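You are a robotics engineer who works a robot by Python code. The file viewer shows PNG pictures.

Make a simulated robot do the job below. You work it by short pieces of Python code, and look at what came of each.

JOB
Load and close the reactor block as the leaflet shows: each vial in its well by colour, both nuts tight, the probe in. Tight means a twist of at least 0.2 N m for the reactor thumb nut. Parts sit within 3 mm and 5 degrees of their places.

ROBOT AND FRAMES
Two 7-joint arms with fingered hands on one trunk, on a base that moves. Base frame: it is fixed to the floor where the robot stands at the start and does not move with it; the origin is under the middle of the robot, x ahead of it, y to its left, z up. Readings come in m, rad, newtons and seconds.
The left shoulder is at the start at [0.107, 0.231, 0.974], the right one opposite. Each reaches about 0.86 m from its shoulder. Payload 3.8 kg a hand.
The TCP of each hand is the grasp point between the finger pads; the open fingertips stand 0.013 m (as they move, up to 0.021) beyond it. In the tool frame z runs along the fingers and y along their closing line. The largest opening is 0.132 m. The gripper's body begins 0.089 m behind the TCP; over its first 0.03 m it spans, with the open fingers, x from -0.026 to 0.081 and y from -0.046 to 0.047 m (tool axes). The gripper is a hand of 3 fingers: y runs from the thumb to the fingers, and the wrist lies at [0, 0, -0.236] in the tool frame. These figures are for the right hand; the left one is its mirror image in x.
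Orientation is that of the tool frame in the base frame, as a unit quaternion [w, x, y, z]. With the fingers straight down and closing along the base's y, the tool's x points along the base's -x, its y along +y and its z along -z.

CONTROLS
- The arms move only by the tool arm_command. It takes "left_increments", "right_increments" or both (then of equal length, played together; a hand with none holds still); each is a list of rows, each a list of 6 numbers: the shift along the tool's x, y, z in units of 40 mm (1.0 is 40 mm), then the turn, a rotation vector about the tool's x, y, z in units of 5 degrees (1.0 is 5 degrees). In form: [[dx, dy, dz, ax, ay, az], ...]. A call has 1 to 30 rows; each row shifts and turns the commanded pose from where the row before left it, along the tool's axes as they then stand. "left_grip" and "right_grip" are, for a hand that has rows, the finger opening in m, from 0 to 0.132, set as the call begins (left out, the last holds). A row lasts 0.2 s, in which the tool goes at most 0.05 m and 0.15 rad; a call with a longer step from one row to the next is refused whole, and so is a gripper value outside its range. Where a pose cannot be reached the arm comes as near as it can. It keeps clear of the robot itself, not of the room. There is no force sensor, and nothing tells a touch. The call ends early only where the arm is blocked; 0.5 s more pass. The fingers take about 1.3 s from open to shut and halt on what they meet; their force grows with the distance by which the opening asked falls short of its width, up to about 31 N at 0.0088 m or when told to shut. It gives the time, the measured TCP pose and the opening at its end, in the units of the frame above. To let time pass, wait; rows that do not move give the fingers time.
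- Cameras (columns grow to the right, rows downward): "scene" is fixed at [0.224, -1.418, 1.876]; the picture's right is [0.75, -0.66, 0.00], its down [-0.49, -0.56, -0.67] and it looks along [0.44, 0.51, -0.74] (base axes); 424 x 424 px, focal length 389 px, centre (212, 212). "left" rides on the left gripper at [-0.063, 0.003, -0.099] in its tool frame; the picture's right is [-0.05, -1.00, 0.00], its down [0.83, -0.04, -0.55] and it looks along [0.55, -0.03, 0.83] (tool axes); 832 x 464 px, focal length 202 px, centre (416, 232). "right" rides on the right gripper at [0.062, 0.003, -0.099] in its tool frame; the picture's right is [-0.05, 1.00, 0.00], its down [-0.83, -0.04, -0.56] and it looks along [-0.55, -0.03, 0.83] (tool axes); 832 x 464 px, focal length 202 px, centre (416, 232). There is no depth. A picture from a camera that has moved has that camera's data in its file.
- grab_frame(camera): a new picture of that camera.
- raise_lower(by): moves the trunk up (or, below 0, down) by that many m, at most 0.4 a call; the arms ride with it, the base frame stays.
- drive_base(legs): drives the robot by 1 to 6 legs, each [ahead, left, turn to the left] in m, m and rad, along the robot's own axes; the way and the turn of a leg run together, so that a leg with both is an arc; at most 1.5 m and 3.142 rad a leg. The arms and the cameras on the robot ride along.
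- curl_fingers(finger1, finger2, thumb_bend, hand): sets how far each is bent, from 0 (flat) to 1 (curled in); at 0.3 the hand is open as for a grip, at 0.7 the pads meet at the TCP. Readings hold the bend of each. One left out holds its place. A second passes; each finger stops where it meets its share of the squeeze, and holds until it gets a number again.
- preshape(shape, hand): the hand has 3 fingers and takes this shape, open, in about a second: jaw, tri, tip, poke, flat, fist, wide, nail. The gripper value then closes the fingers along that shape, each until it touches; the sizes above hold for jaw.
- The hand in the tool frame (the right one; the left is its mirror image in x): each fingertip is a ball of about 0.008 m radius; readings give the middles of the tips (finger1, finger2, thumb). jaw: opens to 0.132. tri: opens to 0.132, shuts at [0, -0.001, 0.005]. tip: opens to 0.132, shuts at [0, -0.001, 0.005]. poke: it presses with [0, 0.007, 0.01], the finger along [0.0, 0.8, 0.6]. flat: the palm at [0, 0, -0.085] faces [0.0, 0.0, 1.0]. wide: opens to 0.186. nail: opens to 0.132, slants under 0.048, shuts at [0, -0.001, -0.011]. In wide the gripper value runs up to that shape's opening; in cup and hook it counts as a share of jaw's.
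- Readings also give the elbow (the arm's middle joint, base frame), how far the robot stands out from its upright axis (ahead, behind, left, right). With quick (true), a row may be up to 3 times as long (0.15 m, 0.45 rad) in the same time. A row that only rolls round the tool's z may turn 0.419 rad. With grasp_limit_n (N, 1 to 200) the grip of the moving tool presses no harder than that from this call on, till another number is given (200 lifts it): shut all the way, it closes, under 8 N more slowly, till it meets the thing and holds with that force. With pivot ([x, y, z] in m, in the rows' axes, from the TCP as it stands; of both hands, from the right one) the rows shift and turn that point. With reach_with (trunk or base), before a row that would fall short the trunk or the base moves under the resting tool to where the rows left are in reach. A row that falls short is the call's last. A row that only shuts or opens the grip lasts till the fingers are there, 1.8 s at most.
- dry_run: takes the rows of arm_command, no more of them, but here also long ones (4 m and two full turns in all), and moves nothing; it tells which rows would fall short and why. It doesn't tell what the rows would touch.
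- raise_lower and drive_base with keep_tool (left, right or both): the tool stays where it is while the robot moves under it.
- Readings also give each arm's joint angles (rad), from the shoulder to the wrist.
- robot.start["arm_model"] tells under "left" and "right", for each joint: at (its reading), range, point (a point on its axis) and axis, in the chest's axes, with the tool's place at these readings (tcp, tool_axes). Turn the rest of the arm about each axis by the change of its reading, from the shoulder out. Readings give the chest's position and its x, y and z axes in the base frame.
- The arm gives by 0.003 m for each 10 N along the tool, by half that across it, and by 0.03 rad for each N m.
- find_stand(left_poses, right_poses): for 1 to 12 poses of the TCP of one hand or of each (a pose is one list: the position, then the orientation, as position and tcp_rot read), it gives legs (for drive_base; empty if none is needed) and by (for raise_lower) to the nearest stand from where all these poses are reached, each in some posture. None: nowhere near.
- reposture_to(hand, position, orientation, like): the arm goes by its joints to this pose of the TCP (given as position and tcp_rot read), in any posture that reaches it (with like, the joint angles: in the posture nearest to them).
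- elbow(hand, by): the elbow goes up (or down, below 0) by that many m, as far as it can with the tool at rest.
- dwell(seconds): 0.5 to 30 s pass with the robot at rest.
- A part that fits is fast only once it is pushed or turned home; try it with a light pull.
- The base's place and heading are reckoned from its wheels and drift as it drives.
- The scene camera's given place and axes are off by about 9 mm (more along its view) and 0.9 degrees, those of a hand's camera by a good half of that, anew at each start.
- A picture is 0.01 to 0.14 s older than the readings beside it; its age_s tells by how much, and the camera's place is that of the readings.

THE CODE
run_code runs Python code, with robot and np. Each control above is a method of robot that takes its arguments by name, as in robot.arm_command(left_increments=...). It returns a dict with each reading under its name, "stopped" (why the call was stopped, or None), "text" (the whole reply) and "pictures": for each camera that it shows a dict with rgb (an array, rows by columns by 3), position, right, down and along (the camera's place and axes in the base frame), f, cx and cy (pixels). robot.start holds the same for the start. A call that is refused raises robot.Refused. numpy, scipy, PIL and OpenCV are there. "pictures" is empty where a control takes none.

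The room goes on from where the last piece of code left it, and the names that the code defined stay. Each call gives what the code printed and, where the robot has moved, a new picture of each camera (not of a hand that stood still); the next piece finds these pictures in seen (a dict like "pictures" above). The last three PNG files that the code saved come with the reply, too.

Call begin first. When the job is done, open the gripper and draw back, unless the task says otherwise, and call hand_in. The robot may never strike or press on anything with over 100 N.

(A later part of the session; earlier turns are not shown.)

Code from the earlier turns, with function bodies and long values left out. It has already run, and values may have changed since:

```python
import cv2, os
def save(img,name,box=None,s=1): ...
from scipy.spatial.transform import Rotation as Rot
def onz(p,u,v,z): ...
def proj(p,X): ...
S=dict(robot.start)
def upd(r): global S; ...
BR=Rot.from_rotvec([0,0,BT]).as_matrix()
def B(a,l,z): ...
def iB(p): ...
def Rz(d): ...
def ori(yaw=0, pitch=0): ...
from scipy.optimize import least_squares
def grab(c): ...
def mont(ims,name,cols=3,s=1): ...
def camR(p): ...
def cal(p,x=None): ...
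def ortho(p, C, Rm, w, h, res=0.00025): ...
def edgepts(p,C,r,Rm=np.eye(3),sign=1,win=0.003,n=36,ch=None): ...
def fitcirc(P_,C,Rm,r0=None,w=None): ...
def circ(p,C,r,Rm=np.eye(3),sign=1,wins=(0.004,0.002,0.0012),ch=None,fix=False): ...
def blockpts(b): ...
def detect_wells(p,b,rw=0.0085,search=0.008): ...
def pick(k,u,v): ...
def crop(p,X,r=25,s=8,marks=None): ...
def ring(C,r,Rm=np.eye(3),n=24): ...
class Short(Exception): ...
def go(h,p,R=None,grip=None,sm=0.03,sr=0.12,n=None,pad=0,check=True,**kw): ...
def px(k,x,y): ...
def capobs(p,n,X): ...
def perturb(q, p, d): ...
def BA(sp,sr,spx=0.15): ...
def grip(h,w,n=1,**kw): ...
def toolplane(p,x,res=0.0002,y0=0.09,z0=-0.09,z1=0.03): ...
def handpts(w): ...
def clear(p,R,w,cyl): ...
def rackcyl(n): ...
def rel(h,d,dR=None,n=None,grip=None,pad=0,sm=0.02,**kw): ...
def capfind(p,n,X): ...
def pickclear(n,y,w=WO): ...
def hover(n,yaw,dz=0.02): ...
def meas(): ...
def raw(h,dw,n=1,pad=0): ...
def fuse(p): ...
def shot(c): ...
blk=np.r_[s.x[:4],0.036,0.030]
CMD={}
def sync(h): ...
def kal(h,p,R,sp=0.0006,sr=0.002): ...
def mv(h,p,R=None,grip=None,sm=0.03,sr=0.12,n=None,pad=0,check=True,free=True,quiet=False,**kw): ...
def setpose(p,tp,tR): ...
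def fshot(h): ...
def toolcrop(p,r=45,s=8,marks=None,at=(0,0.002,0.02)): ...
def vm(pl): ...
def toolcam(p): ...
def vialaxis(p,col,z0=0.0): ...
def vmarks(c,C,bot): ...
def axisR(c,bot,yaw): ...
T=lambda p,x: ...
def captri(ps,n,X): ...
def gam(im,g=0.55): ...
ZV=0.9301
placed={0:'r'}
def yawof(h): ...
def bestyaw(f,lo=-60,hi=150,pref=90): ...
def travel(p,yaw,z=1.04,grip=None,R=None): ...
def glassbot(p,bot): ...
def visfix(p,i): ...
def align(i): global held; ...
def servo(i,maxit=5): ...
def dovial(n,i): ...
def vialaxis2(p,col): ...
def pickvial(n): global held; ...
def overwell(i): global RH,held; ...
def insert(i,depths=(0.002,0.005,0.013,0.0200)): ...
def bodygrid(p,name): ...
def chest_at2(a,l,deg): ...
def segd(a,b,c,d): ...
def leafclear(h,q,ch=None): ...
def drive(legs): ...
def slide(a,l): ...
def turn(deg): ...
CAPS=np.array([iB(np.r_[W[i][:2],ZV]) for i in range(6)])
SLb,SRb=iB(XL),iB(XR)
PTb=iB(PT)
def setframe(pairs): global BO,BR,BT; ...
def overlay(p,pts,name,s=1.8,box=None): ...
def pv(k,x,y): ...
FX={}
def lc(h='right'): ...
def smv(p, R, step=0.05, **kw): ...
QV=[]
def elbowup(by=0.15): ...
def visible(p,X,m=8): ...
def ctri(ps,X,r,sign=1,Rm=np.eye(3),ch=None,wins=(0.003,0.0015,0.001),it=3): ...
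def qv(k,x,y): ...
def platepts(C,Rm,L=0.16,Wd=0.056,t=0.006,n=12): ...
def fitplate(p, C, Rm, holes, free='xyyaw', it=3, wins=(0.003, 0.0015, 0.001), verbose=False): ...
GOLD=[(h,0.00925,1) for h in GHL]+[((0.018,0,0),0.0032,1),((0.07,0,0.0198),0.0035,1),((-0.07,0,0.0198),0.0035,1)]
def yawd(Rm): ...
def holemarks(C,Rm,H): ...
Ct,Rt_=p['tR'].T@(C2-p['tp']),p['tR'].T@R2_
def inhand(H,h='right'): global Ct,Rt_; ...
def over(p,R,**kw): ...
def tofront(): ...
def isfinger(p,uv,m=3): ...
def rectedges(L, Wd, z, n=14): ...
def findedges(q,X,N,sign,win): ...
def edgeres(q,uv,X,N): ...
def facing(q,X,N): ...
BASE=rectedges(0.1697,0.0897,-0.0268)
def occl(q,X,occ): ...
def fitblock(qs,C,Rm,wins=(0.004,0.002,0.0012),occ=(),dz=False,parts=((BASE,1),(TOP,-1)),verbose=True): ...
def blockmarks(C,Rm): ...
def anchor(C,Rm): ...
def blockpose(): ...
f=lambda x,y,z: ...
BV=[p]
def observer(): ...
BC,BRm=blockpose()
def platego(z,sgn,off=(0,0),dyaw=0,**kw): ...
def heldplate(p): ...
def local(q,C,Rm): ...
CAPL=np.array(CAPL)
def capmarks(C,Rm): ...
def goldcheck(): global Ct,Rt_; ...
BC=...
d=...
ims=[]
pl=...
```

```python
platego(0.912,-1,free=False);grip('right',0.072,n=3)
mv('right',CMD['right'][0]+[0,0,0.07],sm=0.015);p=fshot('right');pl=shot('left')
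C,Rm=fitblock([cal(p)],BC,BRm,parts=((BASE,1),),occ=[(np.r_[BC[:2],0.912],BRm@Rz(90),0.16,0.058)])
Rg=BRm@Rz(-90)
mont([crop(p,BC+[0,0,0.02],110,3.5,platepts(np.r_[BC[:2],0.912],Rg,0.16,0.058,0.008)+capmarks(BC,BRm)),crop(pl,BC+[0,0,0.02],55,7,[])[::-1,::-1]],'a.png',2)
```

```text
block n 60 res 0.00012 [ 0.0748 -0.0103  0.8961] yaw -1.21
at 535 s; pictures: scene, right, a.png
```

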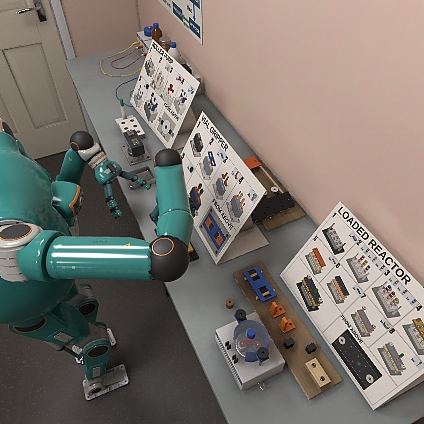

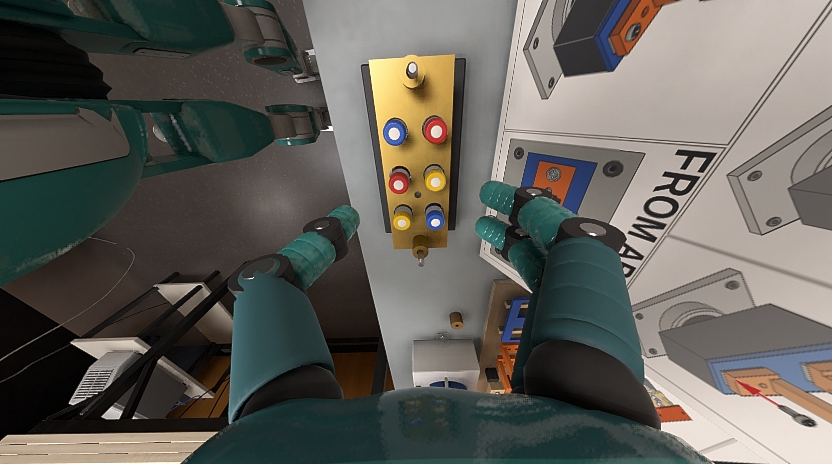

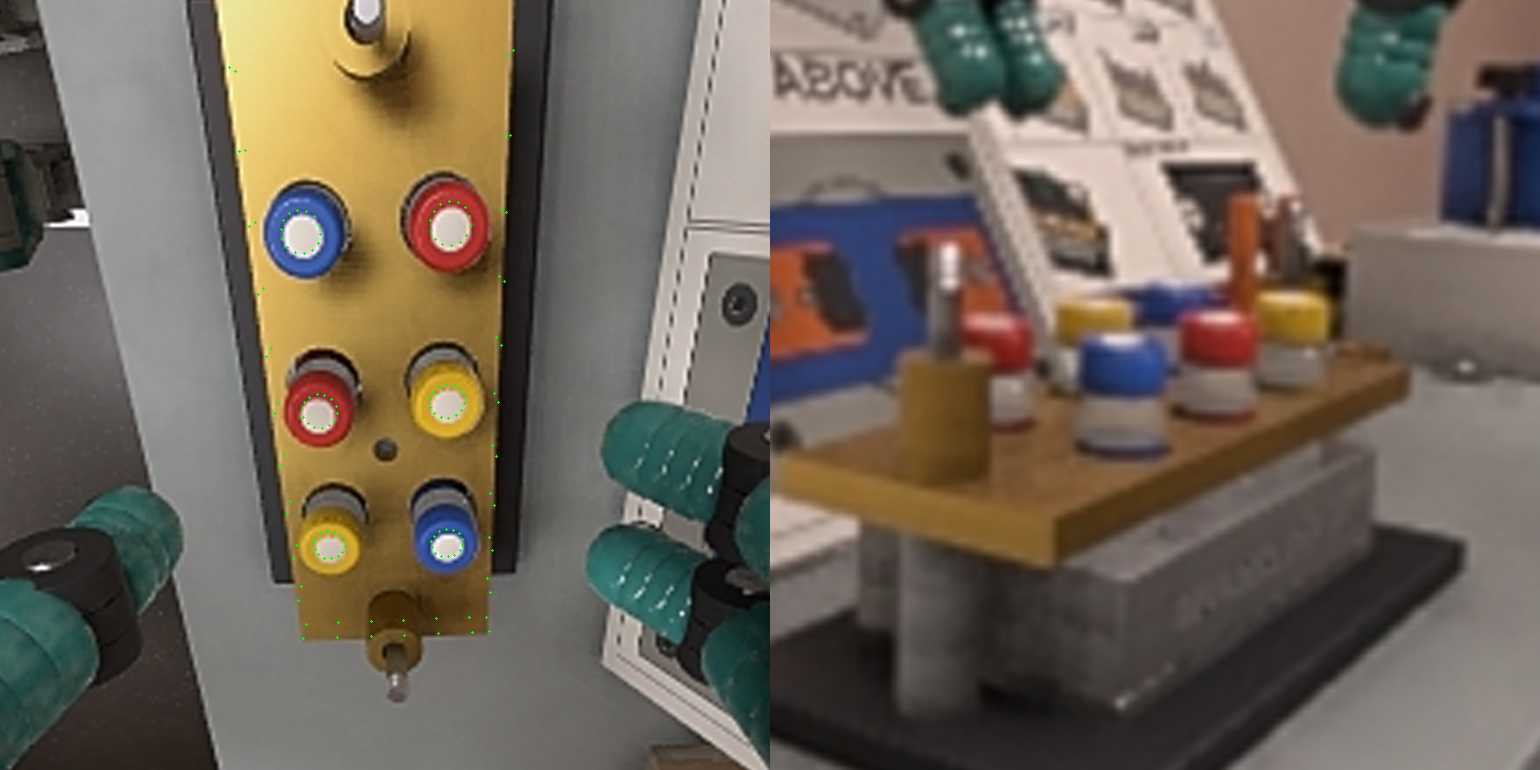

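```python
def unobserve():
    mv('left',B(0.0,0.22,1.05),ori(120,0));print(iB(S['left_elbow']))
    mv('left',B(-0.02,0.42,1.15),ori(60,0));print(iB(S['left_elbow']),S['left_joint angles'])
unobserve()
def toside(l=0.0):
    mv('right',np.r_[CMD['right'][0][:2],1.08]);over(B(0.03,-0.12,1.12),ori(200));over(B(0.01,-0.25,1.19),ori(100))
    print('elbows',iB(S['left_elbow']),iB(S['right_elbow']))
    slide(-0.34,l);turn(70)
toside(0.05)
p=shot('right');overlay(p,[B(*x) for x in CAPS]+[B(*SLb),B(*SRb),B(*PTb),B(0.1882,0.7026,0.8785)],'a.png',3.2,(110,80,610,260))
```

```text
[-0.0168  0.4859  1.1558]
[-0.1872  0.6446  1.2772] [1.503, 1.597, -0.717, 2.126, -1.066, 1.894, 0.499]
 at [ 0.0298 -0.1192  1.1202] elbow [-0.1284 -0.3638  1.2983] [1.772, 1.398, -1.127, 2.04, -1.161, 1.733, -0.826]
 at [ 0.009  -0.2501  1.1904] elbow [-0.2193 -0.4023  1.3146] [1.932, 1.709, -1.216, 1.874, -1.087, 1.916, 0.517]
elbows [-0.1871  0.645   1.2828] [-0.2193 -0.4023  1.3146]
base [-0.3376  0.0505  0.    ] -0.19451753675289757
base [-0.3367  0.0497  0.    ] 71.25331951606076
at 554 s; pictures: scene, right, left, a.png
```

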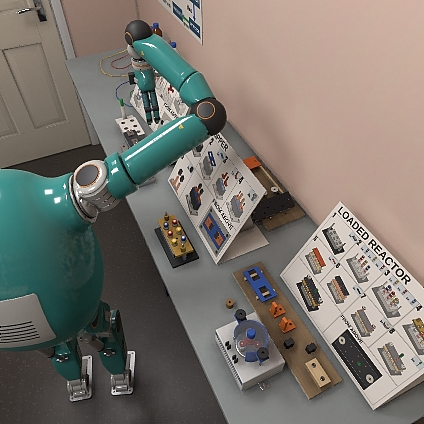

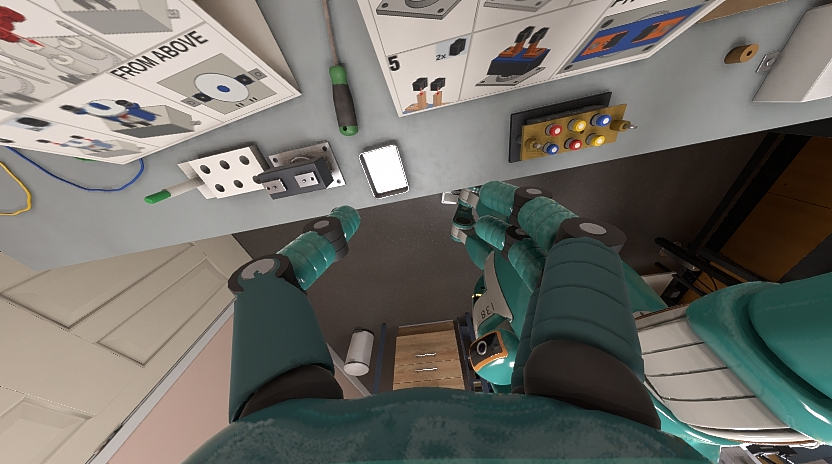

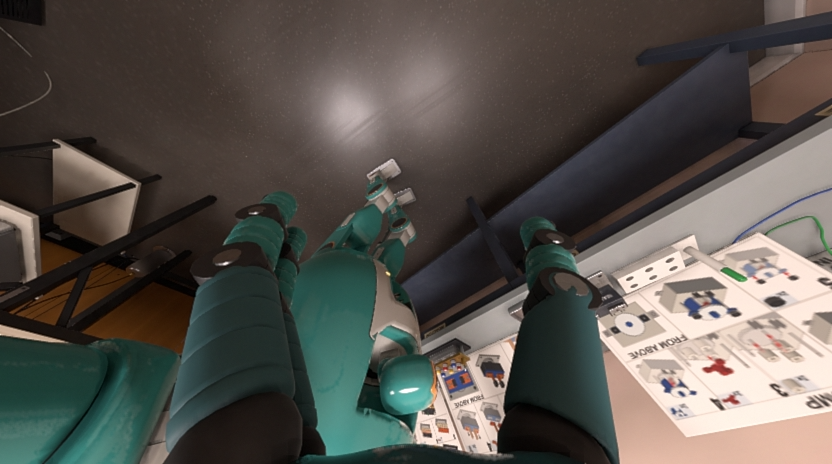

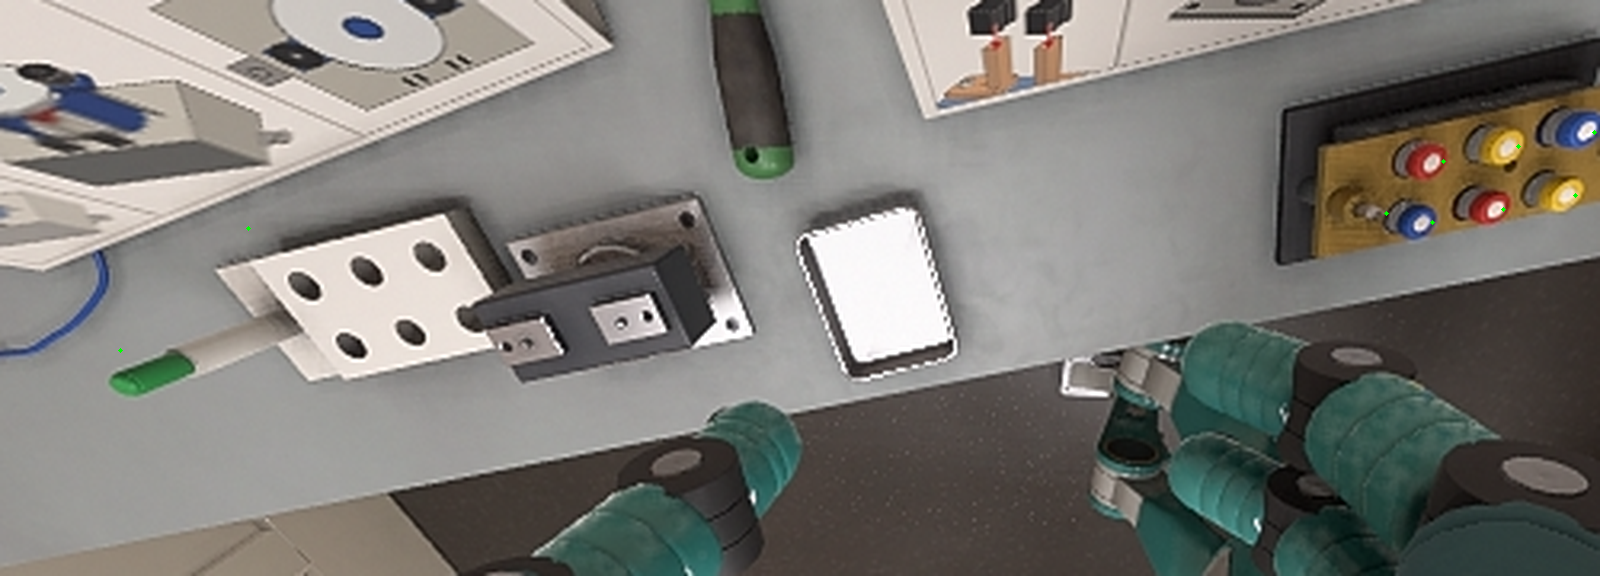

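```python
q=cal(p);f=lambda x,y,z:onz(q,110+x/3.2,80+y/3.2,z)
setframe([(CAPS[0],f(1432,162,ZV)),(CAPS[2],f(1586,130,ZV)),(CAPS[3],f(1420,223,ZV)),(CAPS[5],f(1567,194,ZV)),(PTb,f(124,385,PTb[2])),(np.array([0.1882,0.7026,0]),f(249,260,0.8785))])
slide(-0.26,0.07)
over(B(0.3,0.19,1.18),ori(90),grip=0.09);over(B(0.435,0.19,1.17),ori(5));print(lc())
smv(B(0.435,0.19,1.04),ori(1));p=fshot('right')
overlay(p,[B(*FX[n]) for n in('m_far','m_probe','m_near','n_far','n_near')],'a.png',3,(150,0,600,260))
```

```text
frame shift [0.0014 0.0061 0.    ] deg 1.46 res 0.006401711469238736
base [-0.2555  0.0709  0.    ] 69.73880357162527
 at [0.2995 0.1897 1.1799] elbow [ 0.2629 -0.0803  1.2965] [1.819, 1.986, -1.211, 1.813, -1.157, 1.937, 1.536]
 at [0.4354 0.1901 1.1699] elbow [ 0.2748 -0.0381  1.2955] [1.676, 1.841, -1.197, 1.253, -1.37, 1.939, 2.555]
0.12117935690030675
 at [0.4353 0.1901 1.0396] leaf 0.112 [1.408, 1.923, -1.351, 1.478, -1.255, 1.506, 2.651]
at 566 s; pictures: scene, right, left, a.png
```

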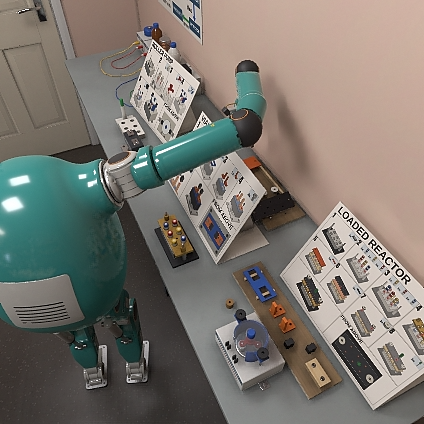

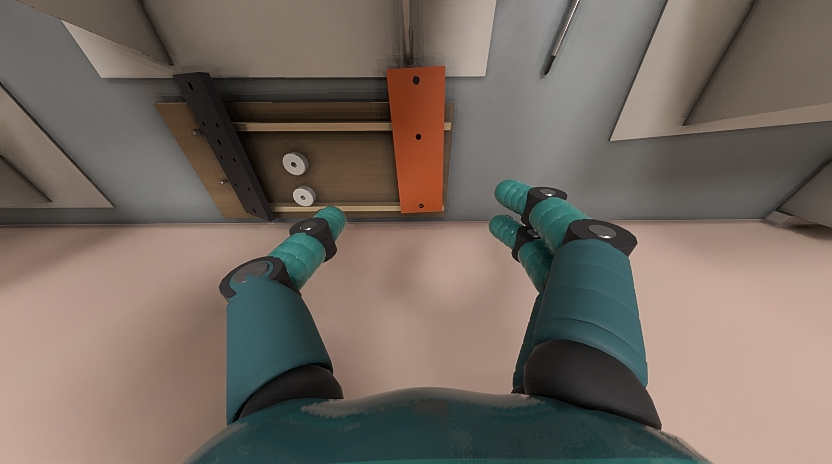

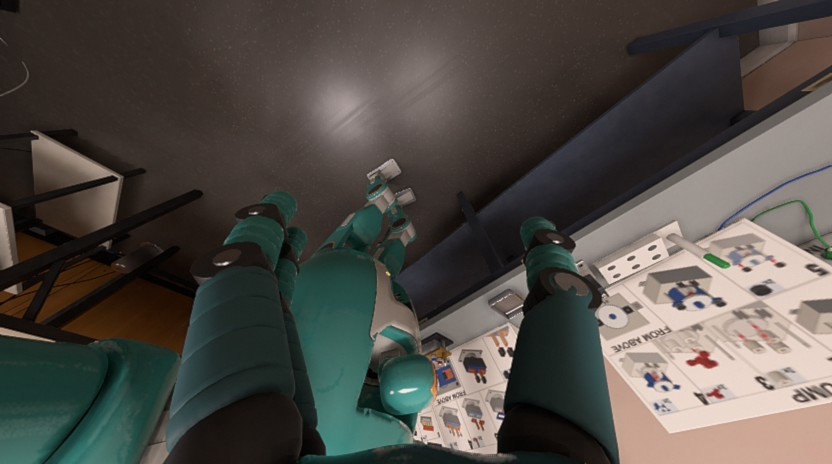

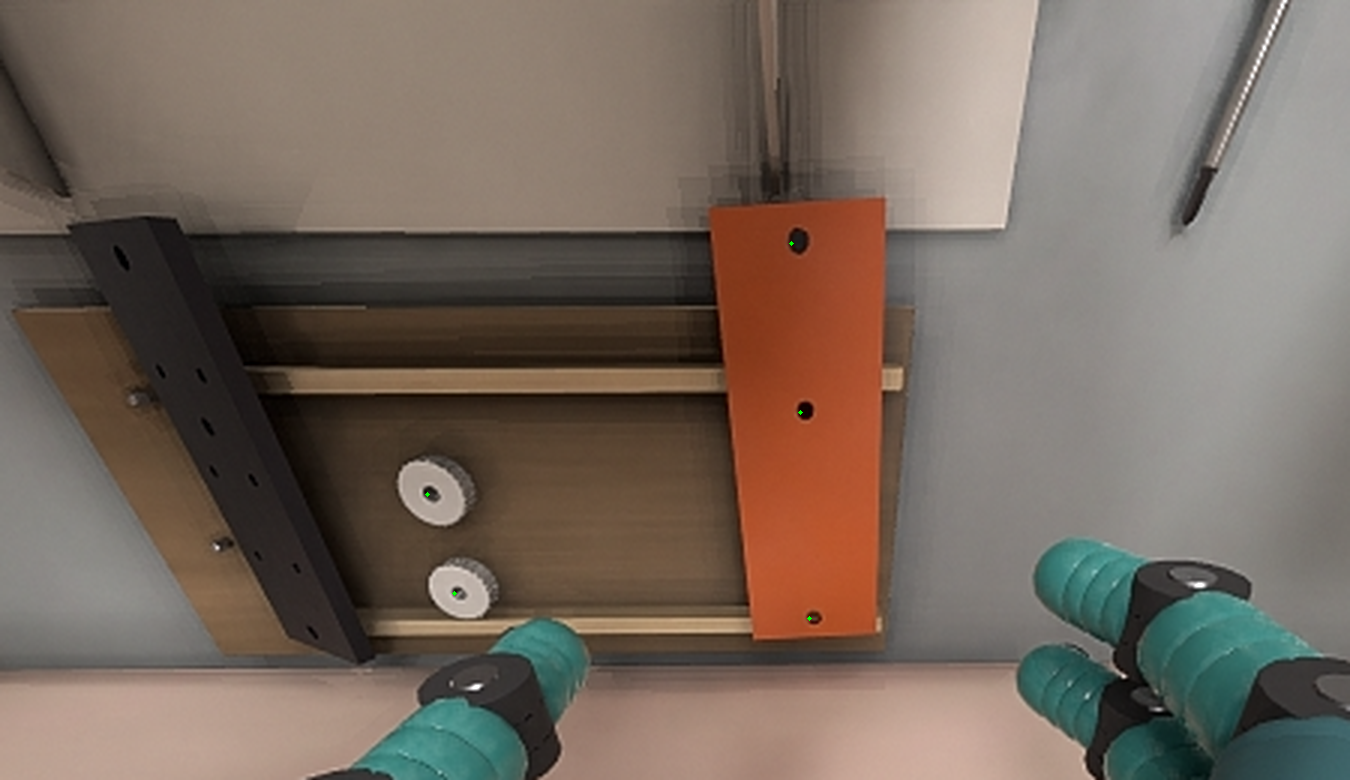

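```python
def plateedges(L,Wd,n=20):
    P_=[];N_=[]
    for s in np.linspace(-0.96,0.96,2*n):
        for sg in(-1,1): P_.append((s*L/2,sg*Wd/2,0));N_.append((0,sg,0))
    for s in np.linspace(-0.9,0.9,n):
        for sg in(-1,1): P_.append((sg*L/2,s*Wd/2,0));N_.append((sg,0,0))
    return np.array(P_),np.array(N_,float)
def dirs(q,uv):
    return np.array(q['along'])+np.outer((uv[:,0]-q['cx'])/q['f'],q['right'])+np.outer((uv[:,1]-q['cy'])/q['f'],q['down'])
def fitplate2(q,C,Rm,holes,dims,chan,esign,wins=(0.003,0.0015,0.001),free=(0,1,2,3,4,5),fitdims=False,gmin=8,verbose=True,hch=[1,0,0]):
    g=q['rgb'].astype(np.float32)@np.array(chan,np.float32);o=np.array(q['position']);dims=np.array(dims,float);free=list(free)
    for win in wins:
        obs=[]
        for loc,r,sg in holes:
            X=C+Rm@np.array(loc);u,v=proj(q,X)
            if not(5<u<827 and 5<v<380): continue
            E,gg=edgepts(q,X,r,Rm,sg,min(win,r*0.8),n=36,ch=hch);ok=gg>max(0.35*np.median(gg),0.1);uv=proj(q,E);ok&=~isfinger(q,uv,1)
            if ok.sum()>10: obs.append((np.array(loc),r,dirs(q,uv[ok])))
        P_,N_=plateedges(*dims);X=C+P_@Rm.T;N=N_@Rm.T;rr=np.linspace(-win,win,61)
        uv=proj(q,X[:,None,:]+N[:,None,:]*rr[None,:,None]).astype(np.float32)-0.5
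        I=cv2.remap(g,uv[...,0],uv[...,1],cv2.INTER_CUBIC);G=np.gradient(cv2.GaussianBlur(I,(9,1),1.5),axis=1)/(rr[1]-rr[0])/1000
        G=np.abs(G) if esign==0 else esign*G
        k=G[:,2:-2].argmax(1)+2;i=np.arange(len(X));u=uv[i,k]+0.5
        ok=(G[i,k]>gmin)&(k>2)&(k<58)&(u[:,0]>3)&(u[:,0]<829)&(u[:,1]>3)&(u[:,1]<385)&~isfinger(q,u)&~facing(q,X,N);D=dirs(q,u[ok])
        def un(x):
            y=np.zeros(6);y[free]=x[:len(free)];return C+Rm@y[:3],Rm@Rot.from_rotvec(y[3:]).as_matrix(),(dims+x[-2:] if fitdims else dims)
        def res(x):
            C2,R2_,dm=un(x);out=[];n=R2_[:,2]
            for loc,r,Dh in obs:
                Xh=C2+R2_@loc;t=((Xh-o)@n)/(Dh@n);out.append((np.linalg.norm(o+Dh*t[:,None]-Xh,axis=1)-r)*0.12/t)
            P2,N2=plateedges(*dm);t=((C2-o)@n)/(D@n);out.append(((((o+D*t[:,None]-C2)@R2_)-P2[ok])*N2[ok]).sum(1)*0.12/t)
            return np.concatenate(out)
        s=least_squares(res,np.zeros(len(free)+2*fitdims),loss='cauchy',f_scale=0.00015,x_scale=0.001);C,Rm,dims=un(s.x)
    if verbose: print('  holes',len(obs),'edges',ok.sum(),'res %.5f'%np.median(np.abs(s.fun)),dims if fitdims else '')
    return C,Rm
MAT=[((0.018,0,0),0.0032,1),((0.07,0,0),0.0035,1),((-0.07,0,0),0.0035,1)]
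elbowup(0.1)
MC=B(*((FX['m_far']+FX['m_near'])/2))+BR@[0,0.0018,0];MR=BR@Rz(np.degrees(np.arctan2(*(FX['m_near']-FX['m_far'])[1::-1])))
smv(B(0.433,0.193,0.95),ori(1.2),grip=0.07);p=fshot('right')
MC,MR=fitplate2(cal(p),MC,MR,MAT,(0.16,0.058),[1,-1,0],-1,free=(0,1,5),fitdims=True);print(iB(MC),yawd(MR))
C2,R2_=fitplate2(cal(p),MC,MR,MAT,(0.16,0.058),[1,-1,0],-1);print(iB(C2),yawd(R2_),BR.T@R2_[:,2])
a=crop(p,MC,130,3,holemarks(MC,MR,MAT)+platepts(MC,MR,0.16,0.058,0)[:2])
mont([a],'a.png',1)
save(QV[5]['rgb'],'b.png',(420,235,500,300),12)
```

```text
elbow [ 0.2707 -0.0602  1.2929] leaf 0.113 [1.784, 1.897, -1.766, 1.461, -1.267, 1.492, 2.646] tool moved [ 0.0002  0.0007 -0.0014]
 at [0.4331 0.1926 0.9501] leaf 0.111 [1.607, 1.847, -1.847, 1.499, -1.223, 1.222, 2.644]
  holes 3 edges 120 res 0.00010 [0.16   0.0582]
[0.4318 0.1941 0.891 ] -178.83194404998724
  holes 3 edges 120 res 0.00010 
[0.4317 0.1941 0.8911] -178.84364768480984 [-0.0051  0.0089  0.9999]
at 570 s; pictures: scene, right, a.png, b.png
```

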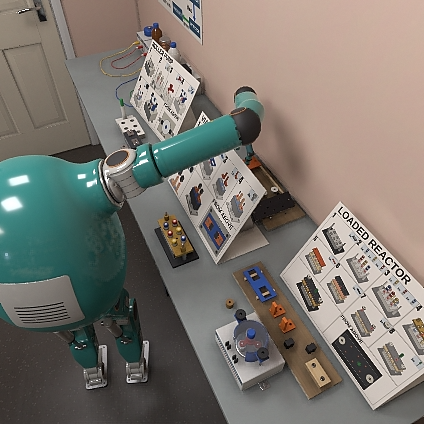

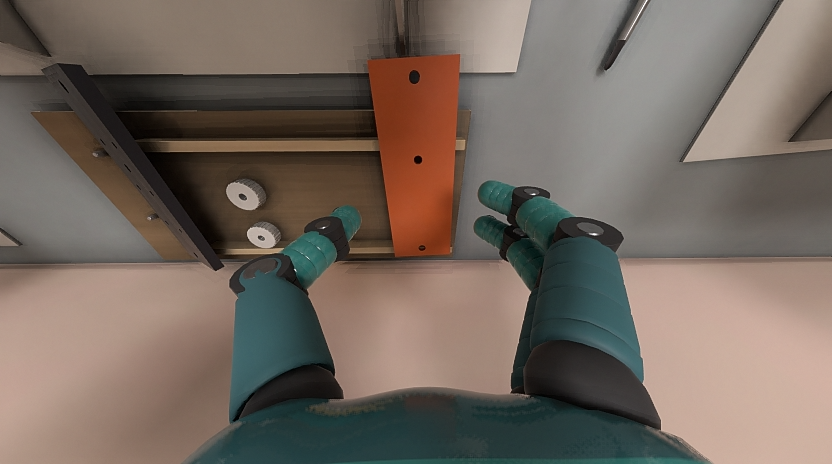

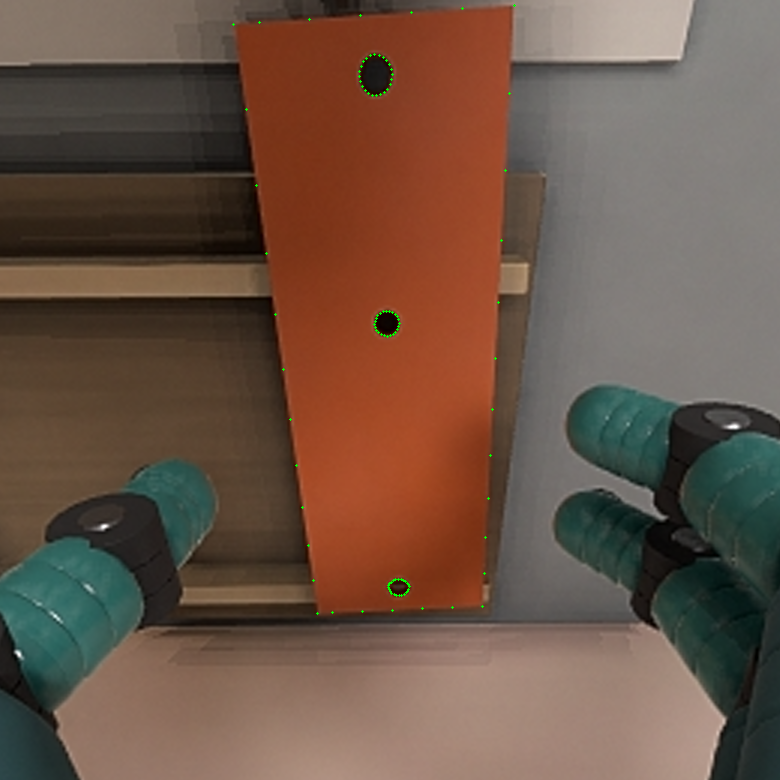

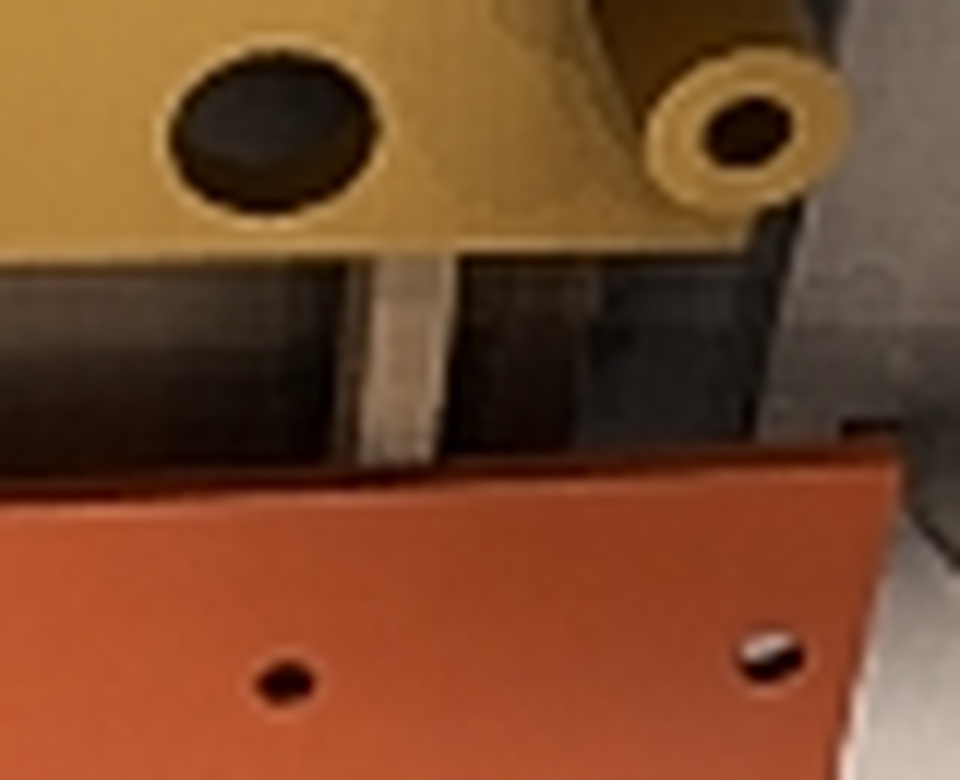

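```python
yw=yawd(MR)+180
smv(MC+[0,0,0.02],ori(yw),grip=0.068);p=fshot('right');C2,R2_=fitplate2(cal(p),MC,MR,MAT,(0.16,0.0582),[1,-1,0],-1);print(iB(C2),yawd(R2_),BR.T@R2_[:,2])
smv(C2+[0,0,0.0027],ori(yawd(R2_)+180),sm=0.006);p=fshot('right');C2,R2_=fitplate2(cal(p),MC,MR,MAT,(0.16,0.0582),[1,-1,0],-1)
Ct,Rt_=p['tR'].T@(C2-p['tp']),p['tR'].T@R2_;print(Ct,Rt_,S['right_fingertips'])
```

```text
at [0.4321 0.1939 0.9107] leaf 0.089 [1.529, 1.799, -1.876, 1.491, -1.204, 1.108, 2.642]
  holes 3 edges 120 res 0.00011 
[0.4319 0.1944 0.8908] -178.85690781531187 [-0.0026  0.0044  1.    ]
 at [0.4318 0.1943 0.8934] leaf 0.080 [1.496, 1.775, -1.887, 1.487, -1.206, 1.059, 2.651]
  holes 3 edges 120 res 0.00014 
[ 0.0002 -0.0006  0.0027] [[ 1.     -0.0005 -0.0002]
 [-0.0005 -1.     -0.0003]
 [-0.0002  0.0003 -1.    ]] [[0.0114, 0.0421, 0.0056], [-0.012, 0.0424, 0.0048], [-0.0002, -0.0439, 0.0046]]
at 572 s; pictures: scene, right
```

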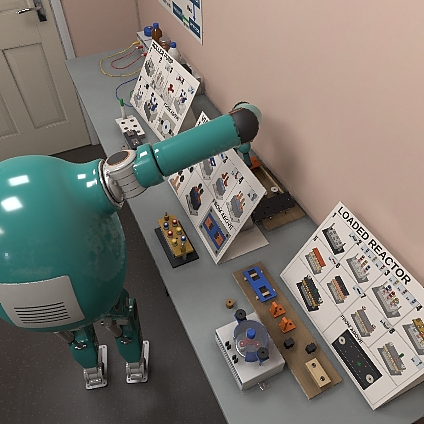

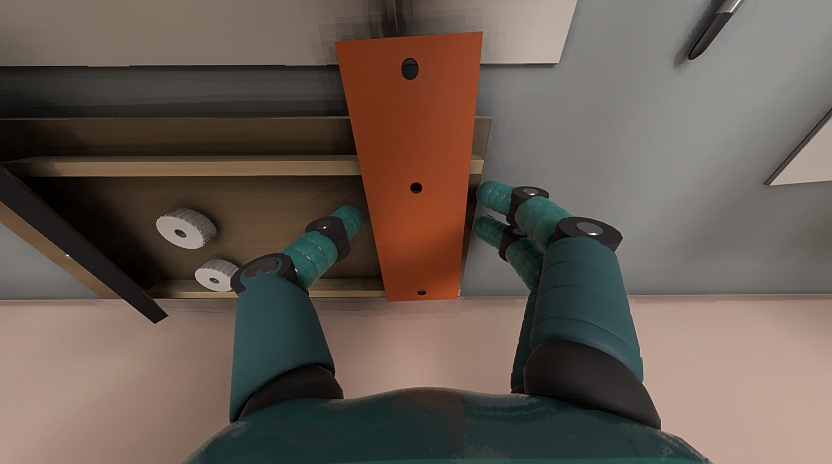

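```python
SPEC=dict(holes=MAT,dims=(0.16,0.0582),chan=[1,-1,0],esign=-1)
def inhand2(h='right',upd_=True,verbose=True):
    global Ct,Rt_
    p=shot(h);C1,R1_=fitplate2(toolcam(p),Ct,Rt_,verbose=verbose,**SPEC)
    print('  in hand',C1*1000,'change',(C1-Ct)*1000,'rot',np.degrees(Rot.from_matrix(R1_@Rt_.T).as_rotvec()),'normal',R1_[:,2],'grip',S[h+'_grip_width'])
    if upd_: Ct,Rt_=C1,R1_
    return p
grip('right',0.0,grasp_limit_n=12);print(S['right_fingertips']);p=inhand2()
mv('right',CMD['right'][0]+[0,0,0.012]+BR@[0.003,0,0],sm=0.004);p=inhand2()
upd(robot.dwell(seconds=1.5));p=inhand2()
```

```text
[[0.012, 0.0353, 0.0046], [-0.0114, 0.0351, 0.0053], [-0.0004, -0.035, 0.0035]]
  holes 3 edges 111 res 0.00015 
  in hand [ 0.1199 -0.2927  2.4758] change [-0.0393  0.2651 -0.2224] rot [0.0415 0.2001 0.0094] normal [-0.0037  0.0004 -1.    ] grip 0.0535
  holes 3 edges 110 res 0.00014 
  in hand [ 0.1159 -0.2237  2.503 ] change [-0.0039  0.0691  0.0273] rot [ 0.155   0.0178 -0.0092] normal [-0.004   0.0031 -1.    ] grip 0.0535
  holes 3 edges 110 res 0.00014 
  in hand [ 0.1198 -0.2434  2.5101] change [ 0.0039 -0.0198  0.007 ] rot [-0.0254 -0.028   0.0105] normal [-0.0035  0.0027 -1.    ] grip 0.0535
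at 576 s; pictures: scene, right
```

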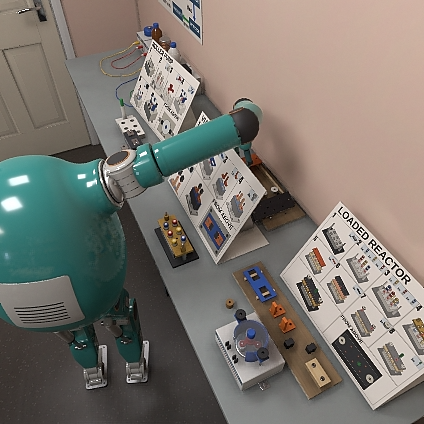

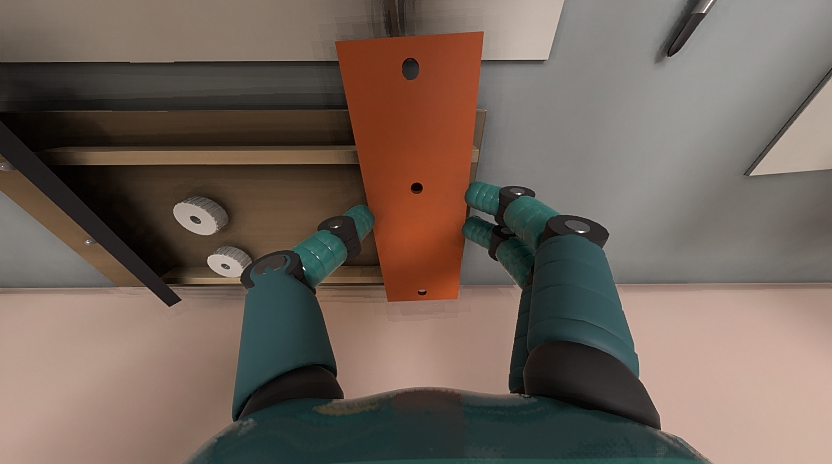

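```python
smv(B(0.443,0.194,0.96),ori(1),sm=0.015);smv(B(0.443,0.194,1.18),ori(1),step=0.08,sm=0.02)
over(B(0.30,0.22,1.18),ori(70));over(B(0.16,0.30,1.17),ori(160));p=inhand2()
tofront()
mv('left',B(0.05,0.2,1.1),ori(10),grip=0.132);mv('left',B(0.06,0.0,1.03),ori(0))
p=fshot('left');overlay(p,[B(*x) for x in CAPS]+[B(*SLb),B(*SRb)],'a.png',5,(300,70,540,220))
```

```text
at [0.4428 0.1942 0.9601] leaf 0.119 [1.581, 1.836, -1.792, 1.456, -1.225, 1.258, 2.625]
  mv err [-0.0014 -0.0013  0.0024] deg 0.2
 at [0.4432 0.1932 1.1796] leaf 0.132 [1.866, 1.798, -1.428, 1.175, -1.37, 1.929, 2.573]
 at [0.2998 0.2201 1.1804] elbow [ 0.271  -0.0575  1.3079] [1.852, 1.883, -1.288, 1.751, -1.182, 1.911, 1.908]
 at [0.1606 0.3005 1.1713] elbow [0.2738 0.0401 1.3121] [1.899, 1.6, -1.178, 1.946, -1.079, 1.85, 0.857]
  holes 3 edges 109 res 0.00018 
  in hand [ 0.0544 -0.2431  2.5052] change [-0.0655  0.0003 -0.0049] rot [-0.2075 -0.1602 -0.0837] normal [-0.0007 -0.0009 -1.    ] grip 0.0535
base [-0.3635  0.057   0.    ] 69.6242120125991
base [-0.3633  0.0554  0.    ] -0.9641883475183207
base [-0.3417  0.1231  0.    ] -0.9068925680052383
at 600 s; pictures: scene, right, left, a.png
```

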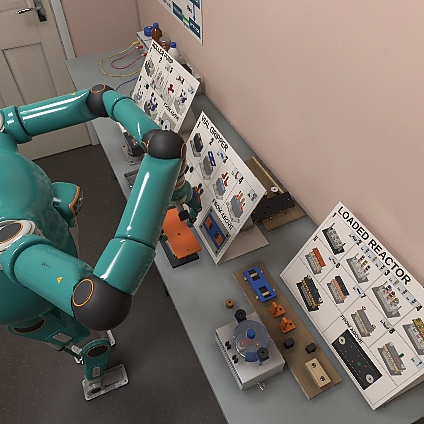

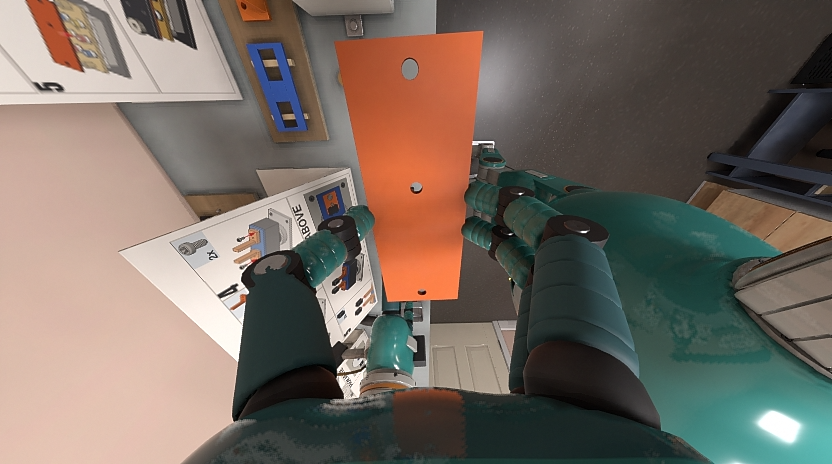

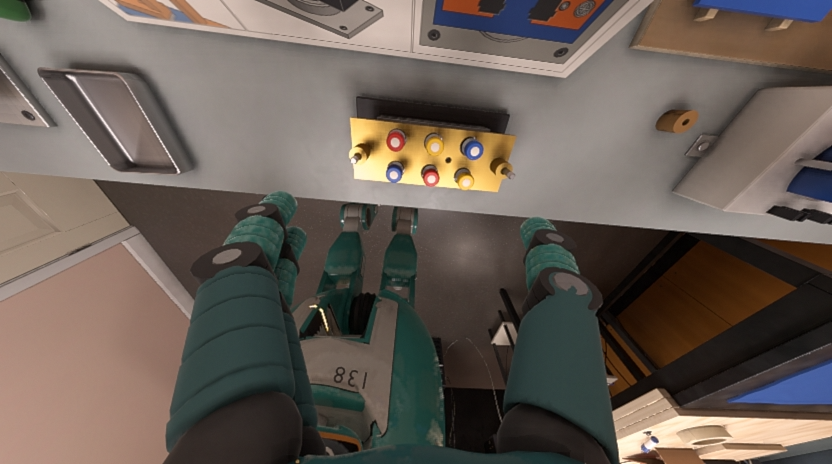

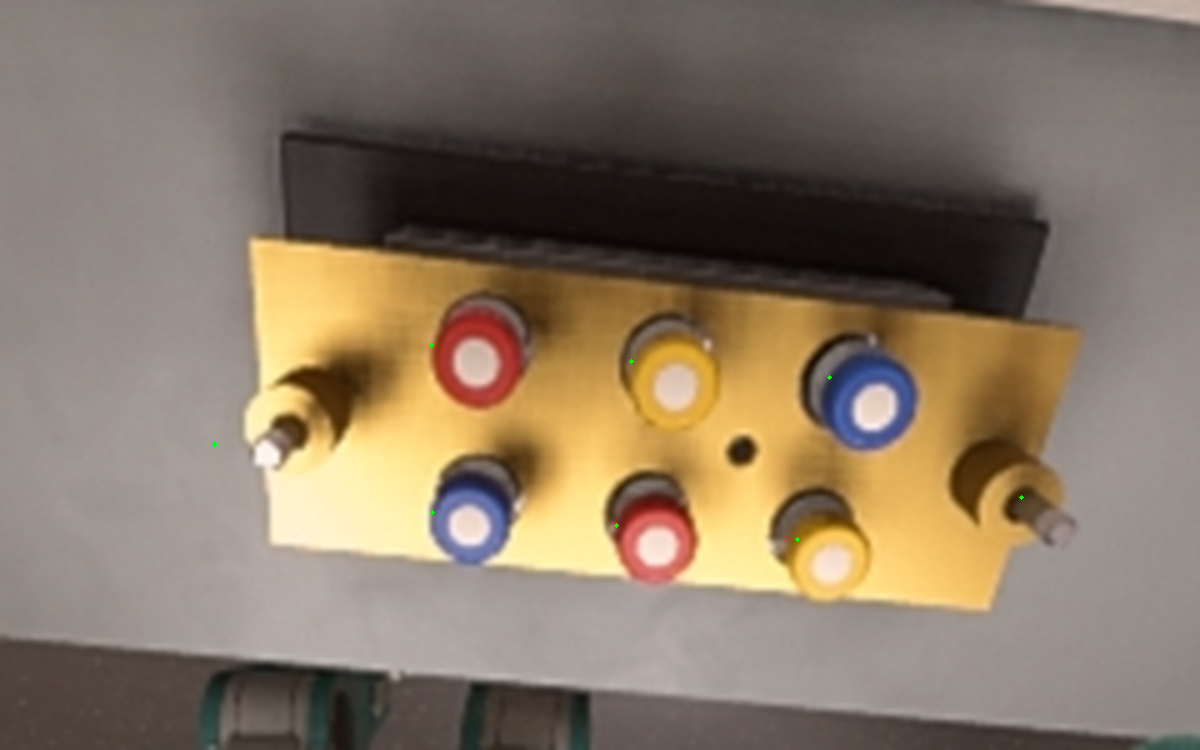

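```python
q=cal(p);f=lambda x,y,z:onz(q,300+x/5,70+y/5,z)
CAPb=np.array([blk[:3]+Rz(np.degrees(blk[3]))@c for c in CAPL])
setframe([(CAPb[0],f(476,362,ZV)),(CAPb[2],f(874,408,ZV)),(CAPb[3],f(468,524,ZV)),(CAPb[5],f(831,565,ZV))])
def locate(ztop=0.911,p0=None):
    global BV
    BV=[p0] if p0 else []
    for a,l,yaw in ((0.07,0.02,70),(0.06,0.0,170),(0.07,-0.03,100),(0.07,-0.03,-70)):
        mv('left',B(a,l,1.0),ori(yaw),sr=0.14) if abs(yaw-yawof('left'))<150 else (mv('left',B(a,l,1.0),ori(15),sr=0.14),mv('left',B(a,l,1.0),ori(yaw),sr=0.14))
        BV.append(fshot('left'))
    C,Rm=blockpose();C=C-[0,0,0.0009]
    occ=[(np.r_[C[:2],z],Rm@Rz(90),0.16,0.058) for z in(0.903,0.911,ztop)]
    C,Rm=fitblock([cal(p) for p in BV],C,Rm,parts=((BASE,1),),occ=occ);anchor(C,Rm);C,Rm=blockpose()
    mont([crop(p,C+Rm@[0,sg*0.07,0.05],14,11,[ring(C+Rm@[0,sg*0.07,0.0548],0.002,n=8)]) for sg in(1,-1) for p in BV],'a.png',len(BV))
locate(p0=p)
mv('left',B(0.05,0.16,1.05),ori(-30,0));observer()
```

```text
frame shift [-0.0026 -0.0058  0.    ] deg -1.74 res 0.00030364122586235
  block n 196 res 0.00037 [ 0.0761 -0.0091  0.8947] yaw -0.87
frame shift [ 0.     -0.0005  0.    ] deg 0.33 res 0.0
left p [ 0.6027 -0.5913  0.96  ] z [ 0.191  -0.7217 -0.6653] y [-0.9663 -0.2573  0.0017] grip 0.1321 elb [0.54, -0.1733, 0.9486] q [0.586, 0.679, -0.497, 2.512, -2.276, 1.403, 1.81]
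t 622.6 base [0.2637, -0.5303, -0.253] chest [0.2546, -0.5282, 1.1756] trunk [-0.473, 0.008] out [0.433, 0.28, 0.491, 0.583]
at 623 s; pictures: scene, left, a.png
```

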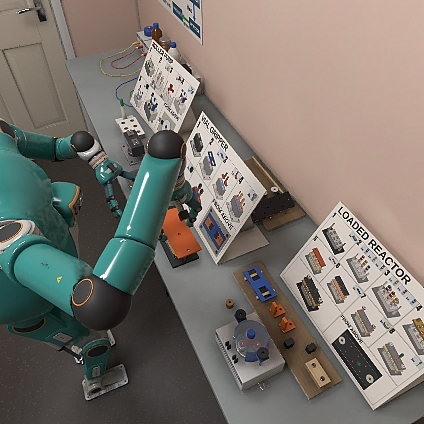

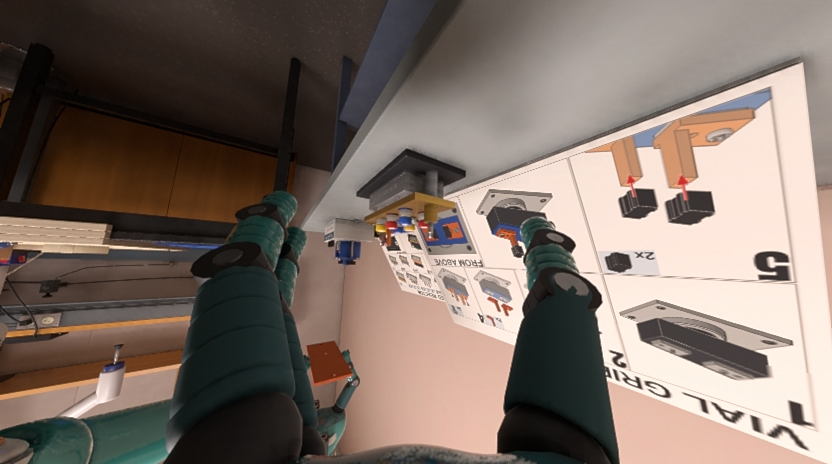

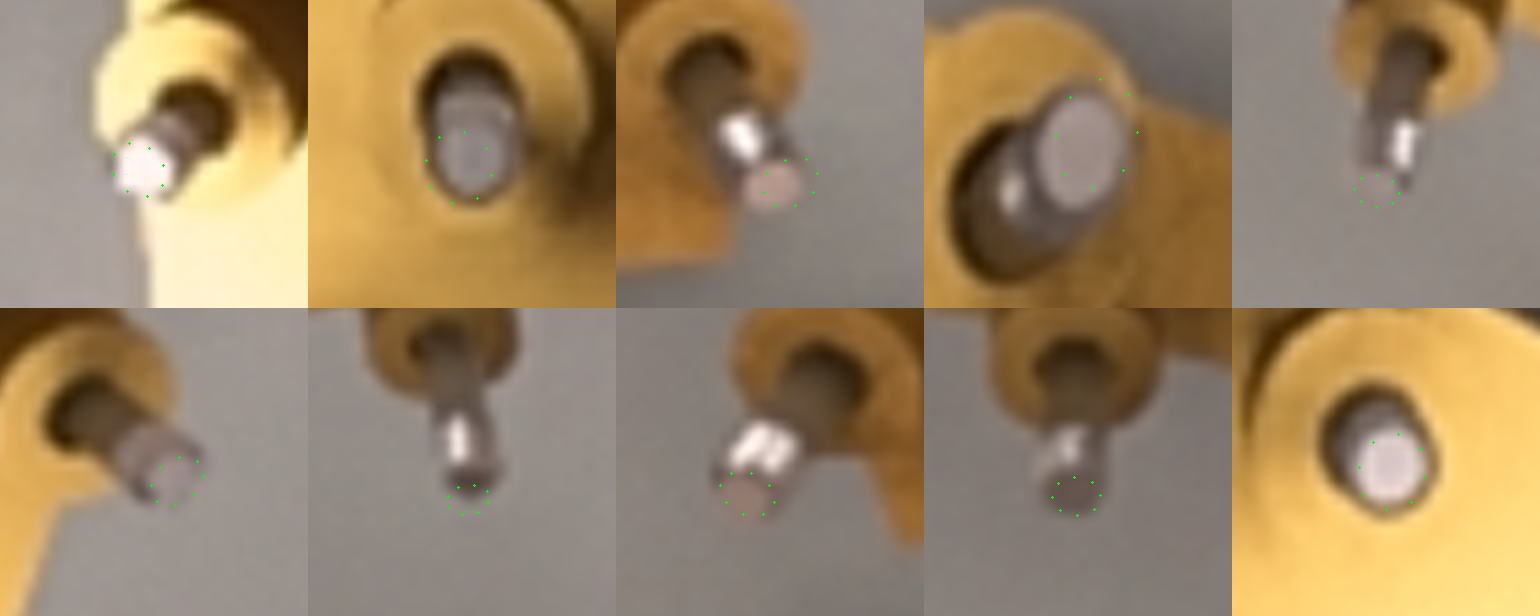

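```python
BC,BRm=blockpose();BC=BC+[0,0,0.0005]
over(B(0.03,-0.08,1.08),ori(90));p=inhand2()
platego(1.0,-1,(-0.065,0));p=fshot('right');hp=heldplate(p);print('x of plate in bench',BR.T@hp[1][:,0])
im1=crop(p,BC+[0,0,0.02],110,3.5,blockmarks(BC,BRm)[:1]+capmarks(BC,BRm)+blockmarks(BC,BRm)[2::2])
platego(0.975,-1);fshot('right');platego(0.962,-1,sm=0.005);p=fshot('right');pl=shot('left')
def tipmarks(): return [ring(BC+BRm@[0,sg*0.07,0.055],0.002,n=10) for sg in(1,-1)]
def holeview(p,s=14,r=20): hp=heldplate(p);return crop(p,hp[0]+hp[1]@[0.07,0,0],r,s,tipmarks())
mont([im1,holeview(p,19,20)],'a.png',2)
save(crop(pl,BC+[0,0,0.04],60,7,[])[::-1,::-1],'b.png')
```

```text
at [ 0.0297 -0.0807  1.0797] elbow [-0.1044 -0.3469  1.2913] [1.805, 1.323, -1.234, 2.1, -1.208, 1.623, 1.206]
  holes 3 edges 112 res 0.00014 
  in hand [ 0.2325 -0.5323  2.5545] change [ 0.1781 -0.2892  0.0493] rot [-0.2189  0.1544 -0.0253] normal [-0.0034 -0.0047 -1.    ] grip 0.053
x of plate in bench [-0.0199 -0.9998  0.0026]
at 629 s; pictures: scene, right, a.png, b.png
```

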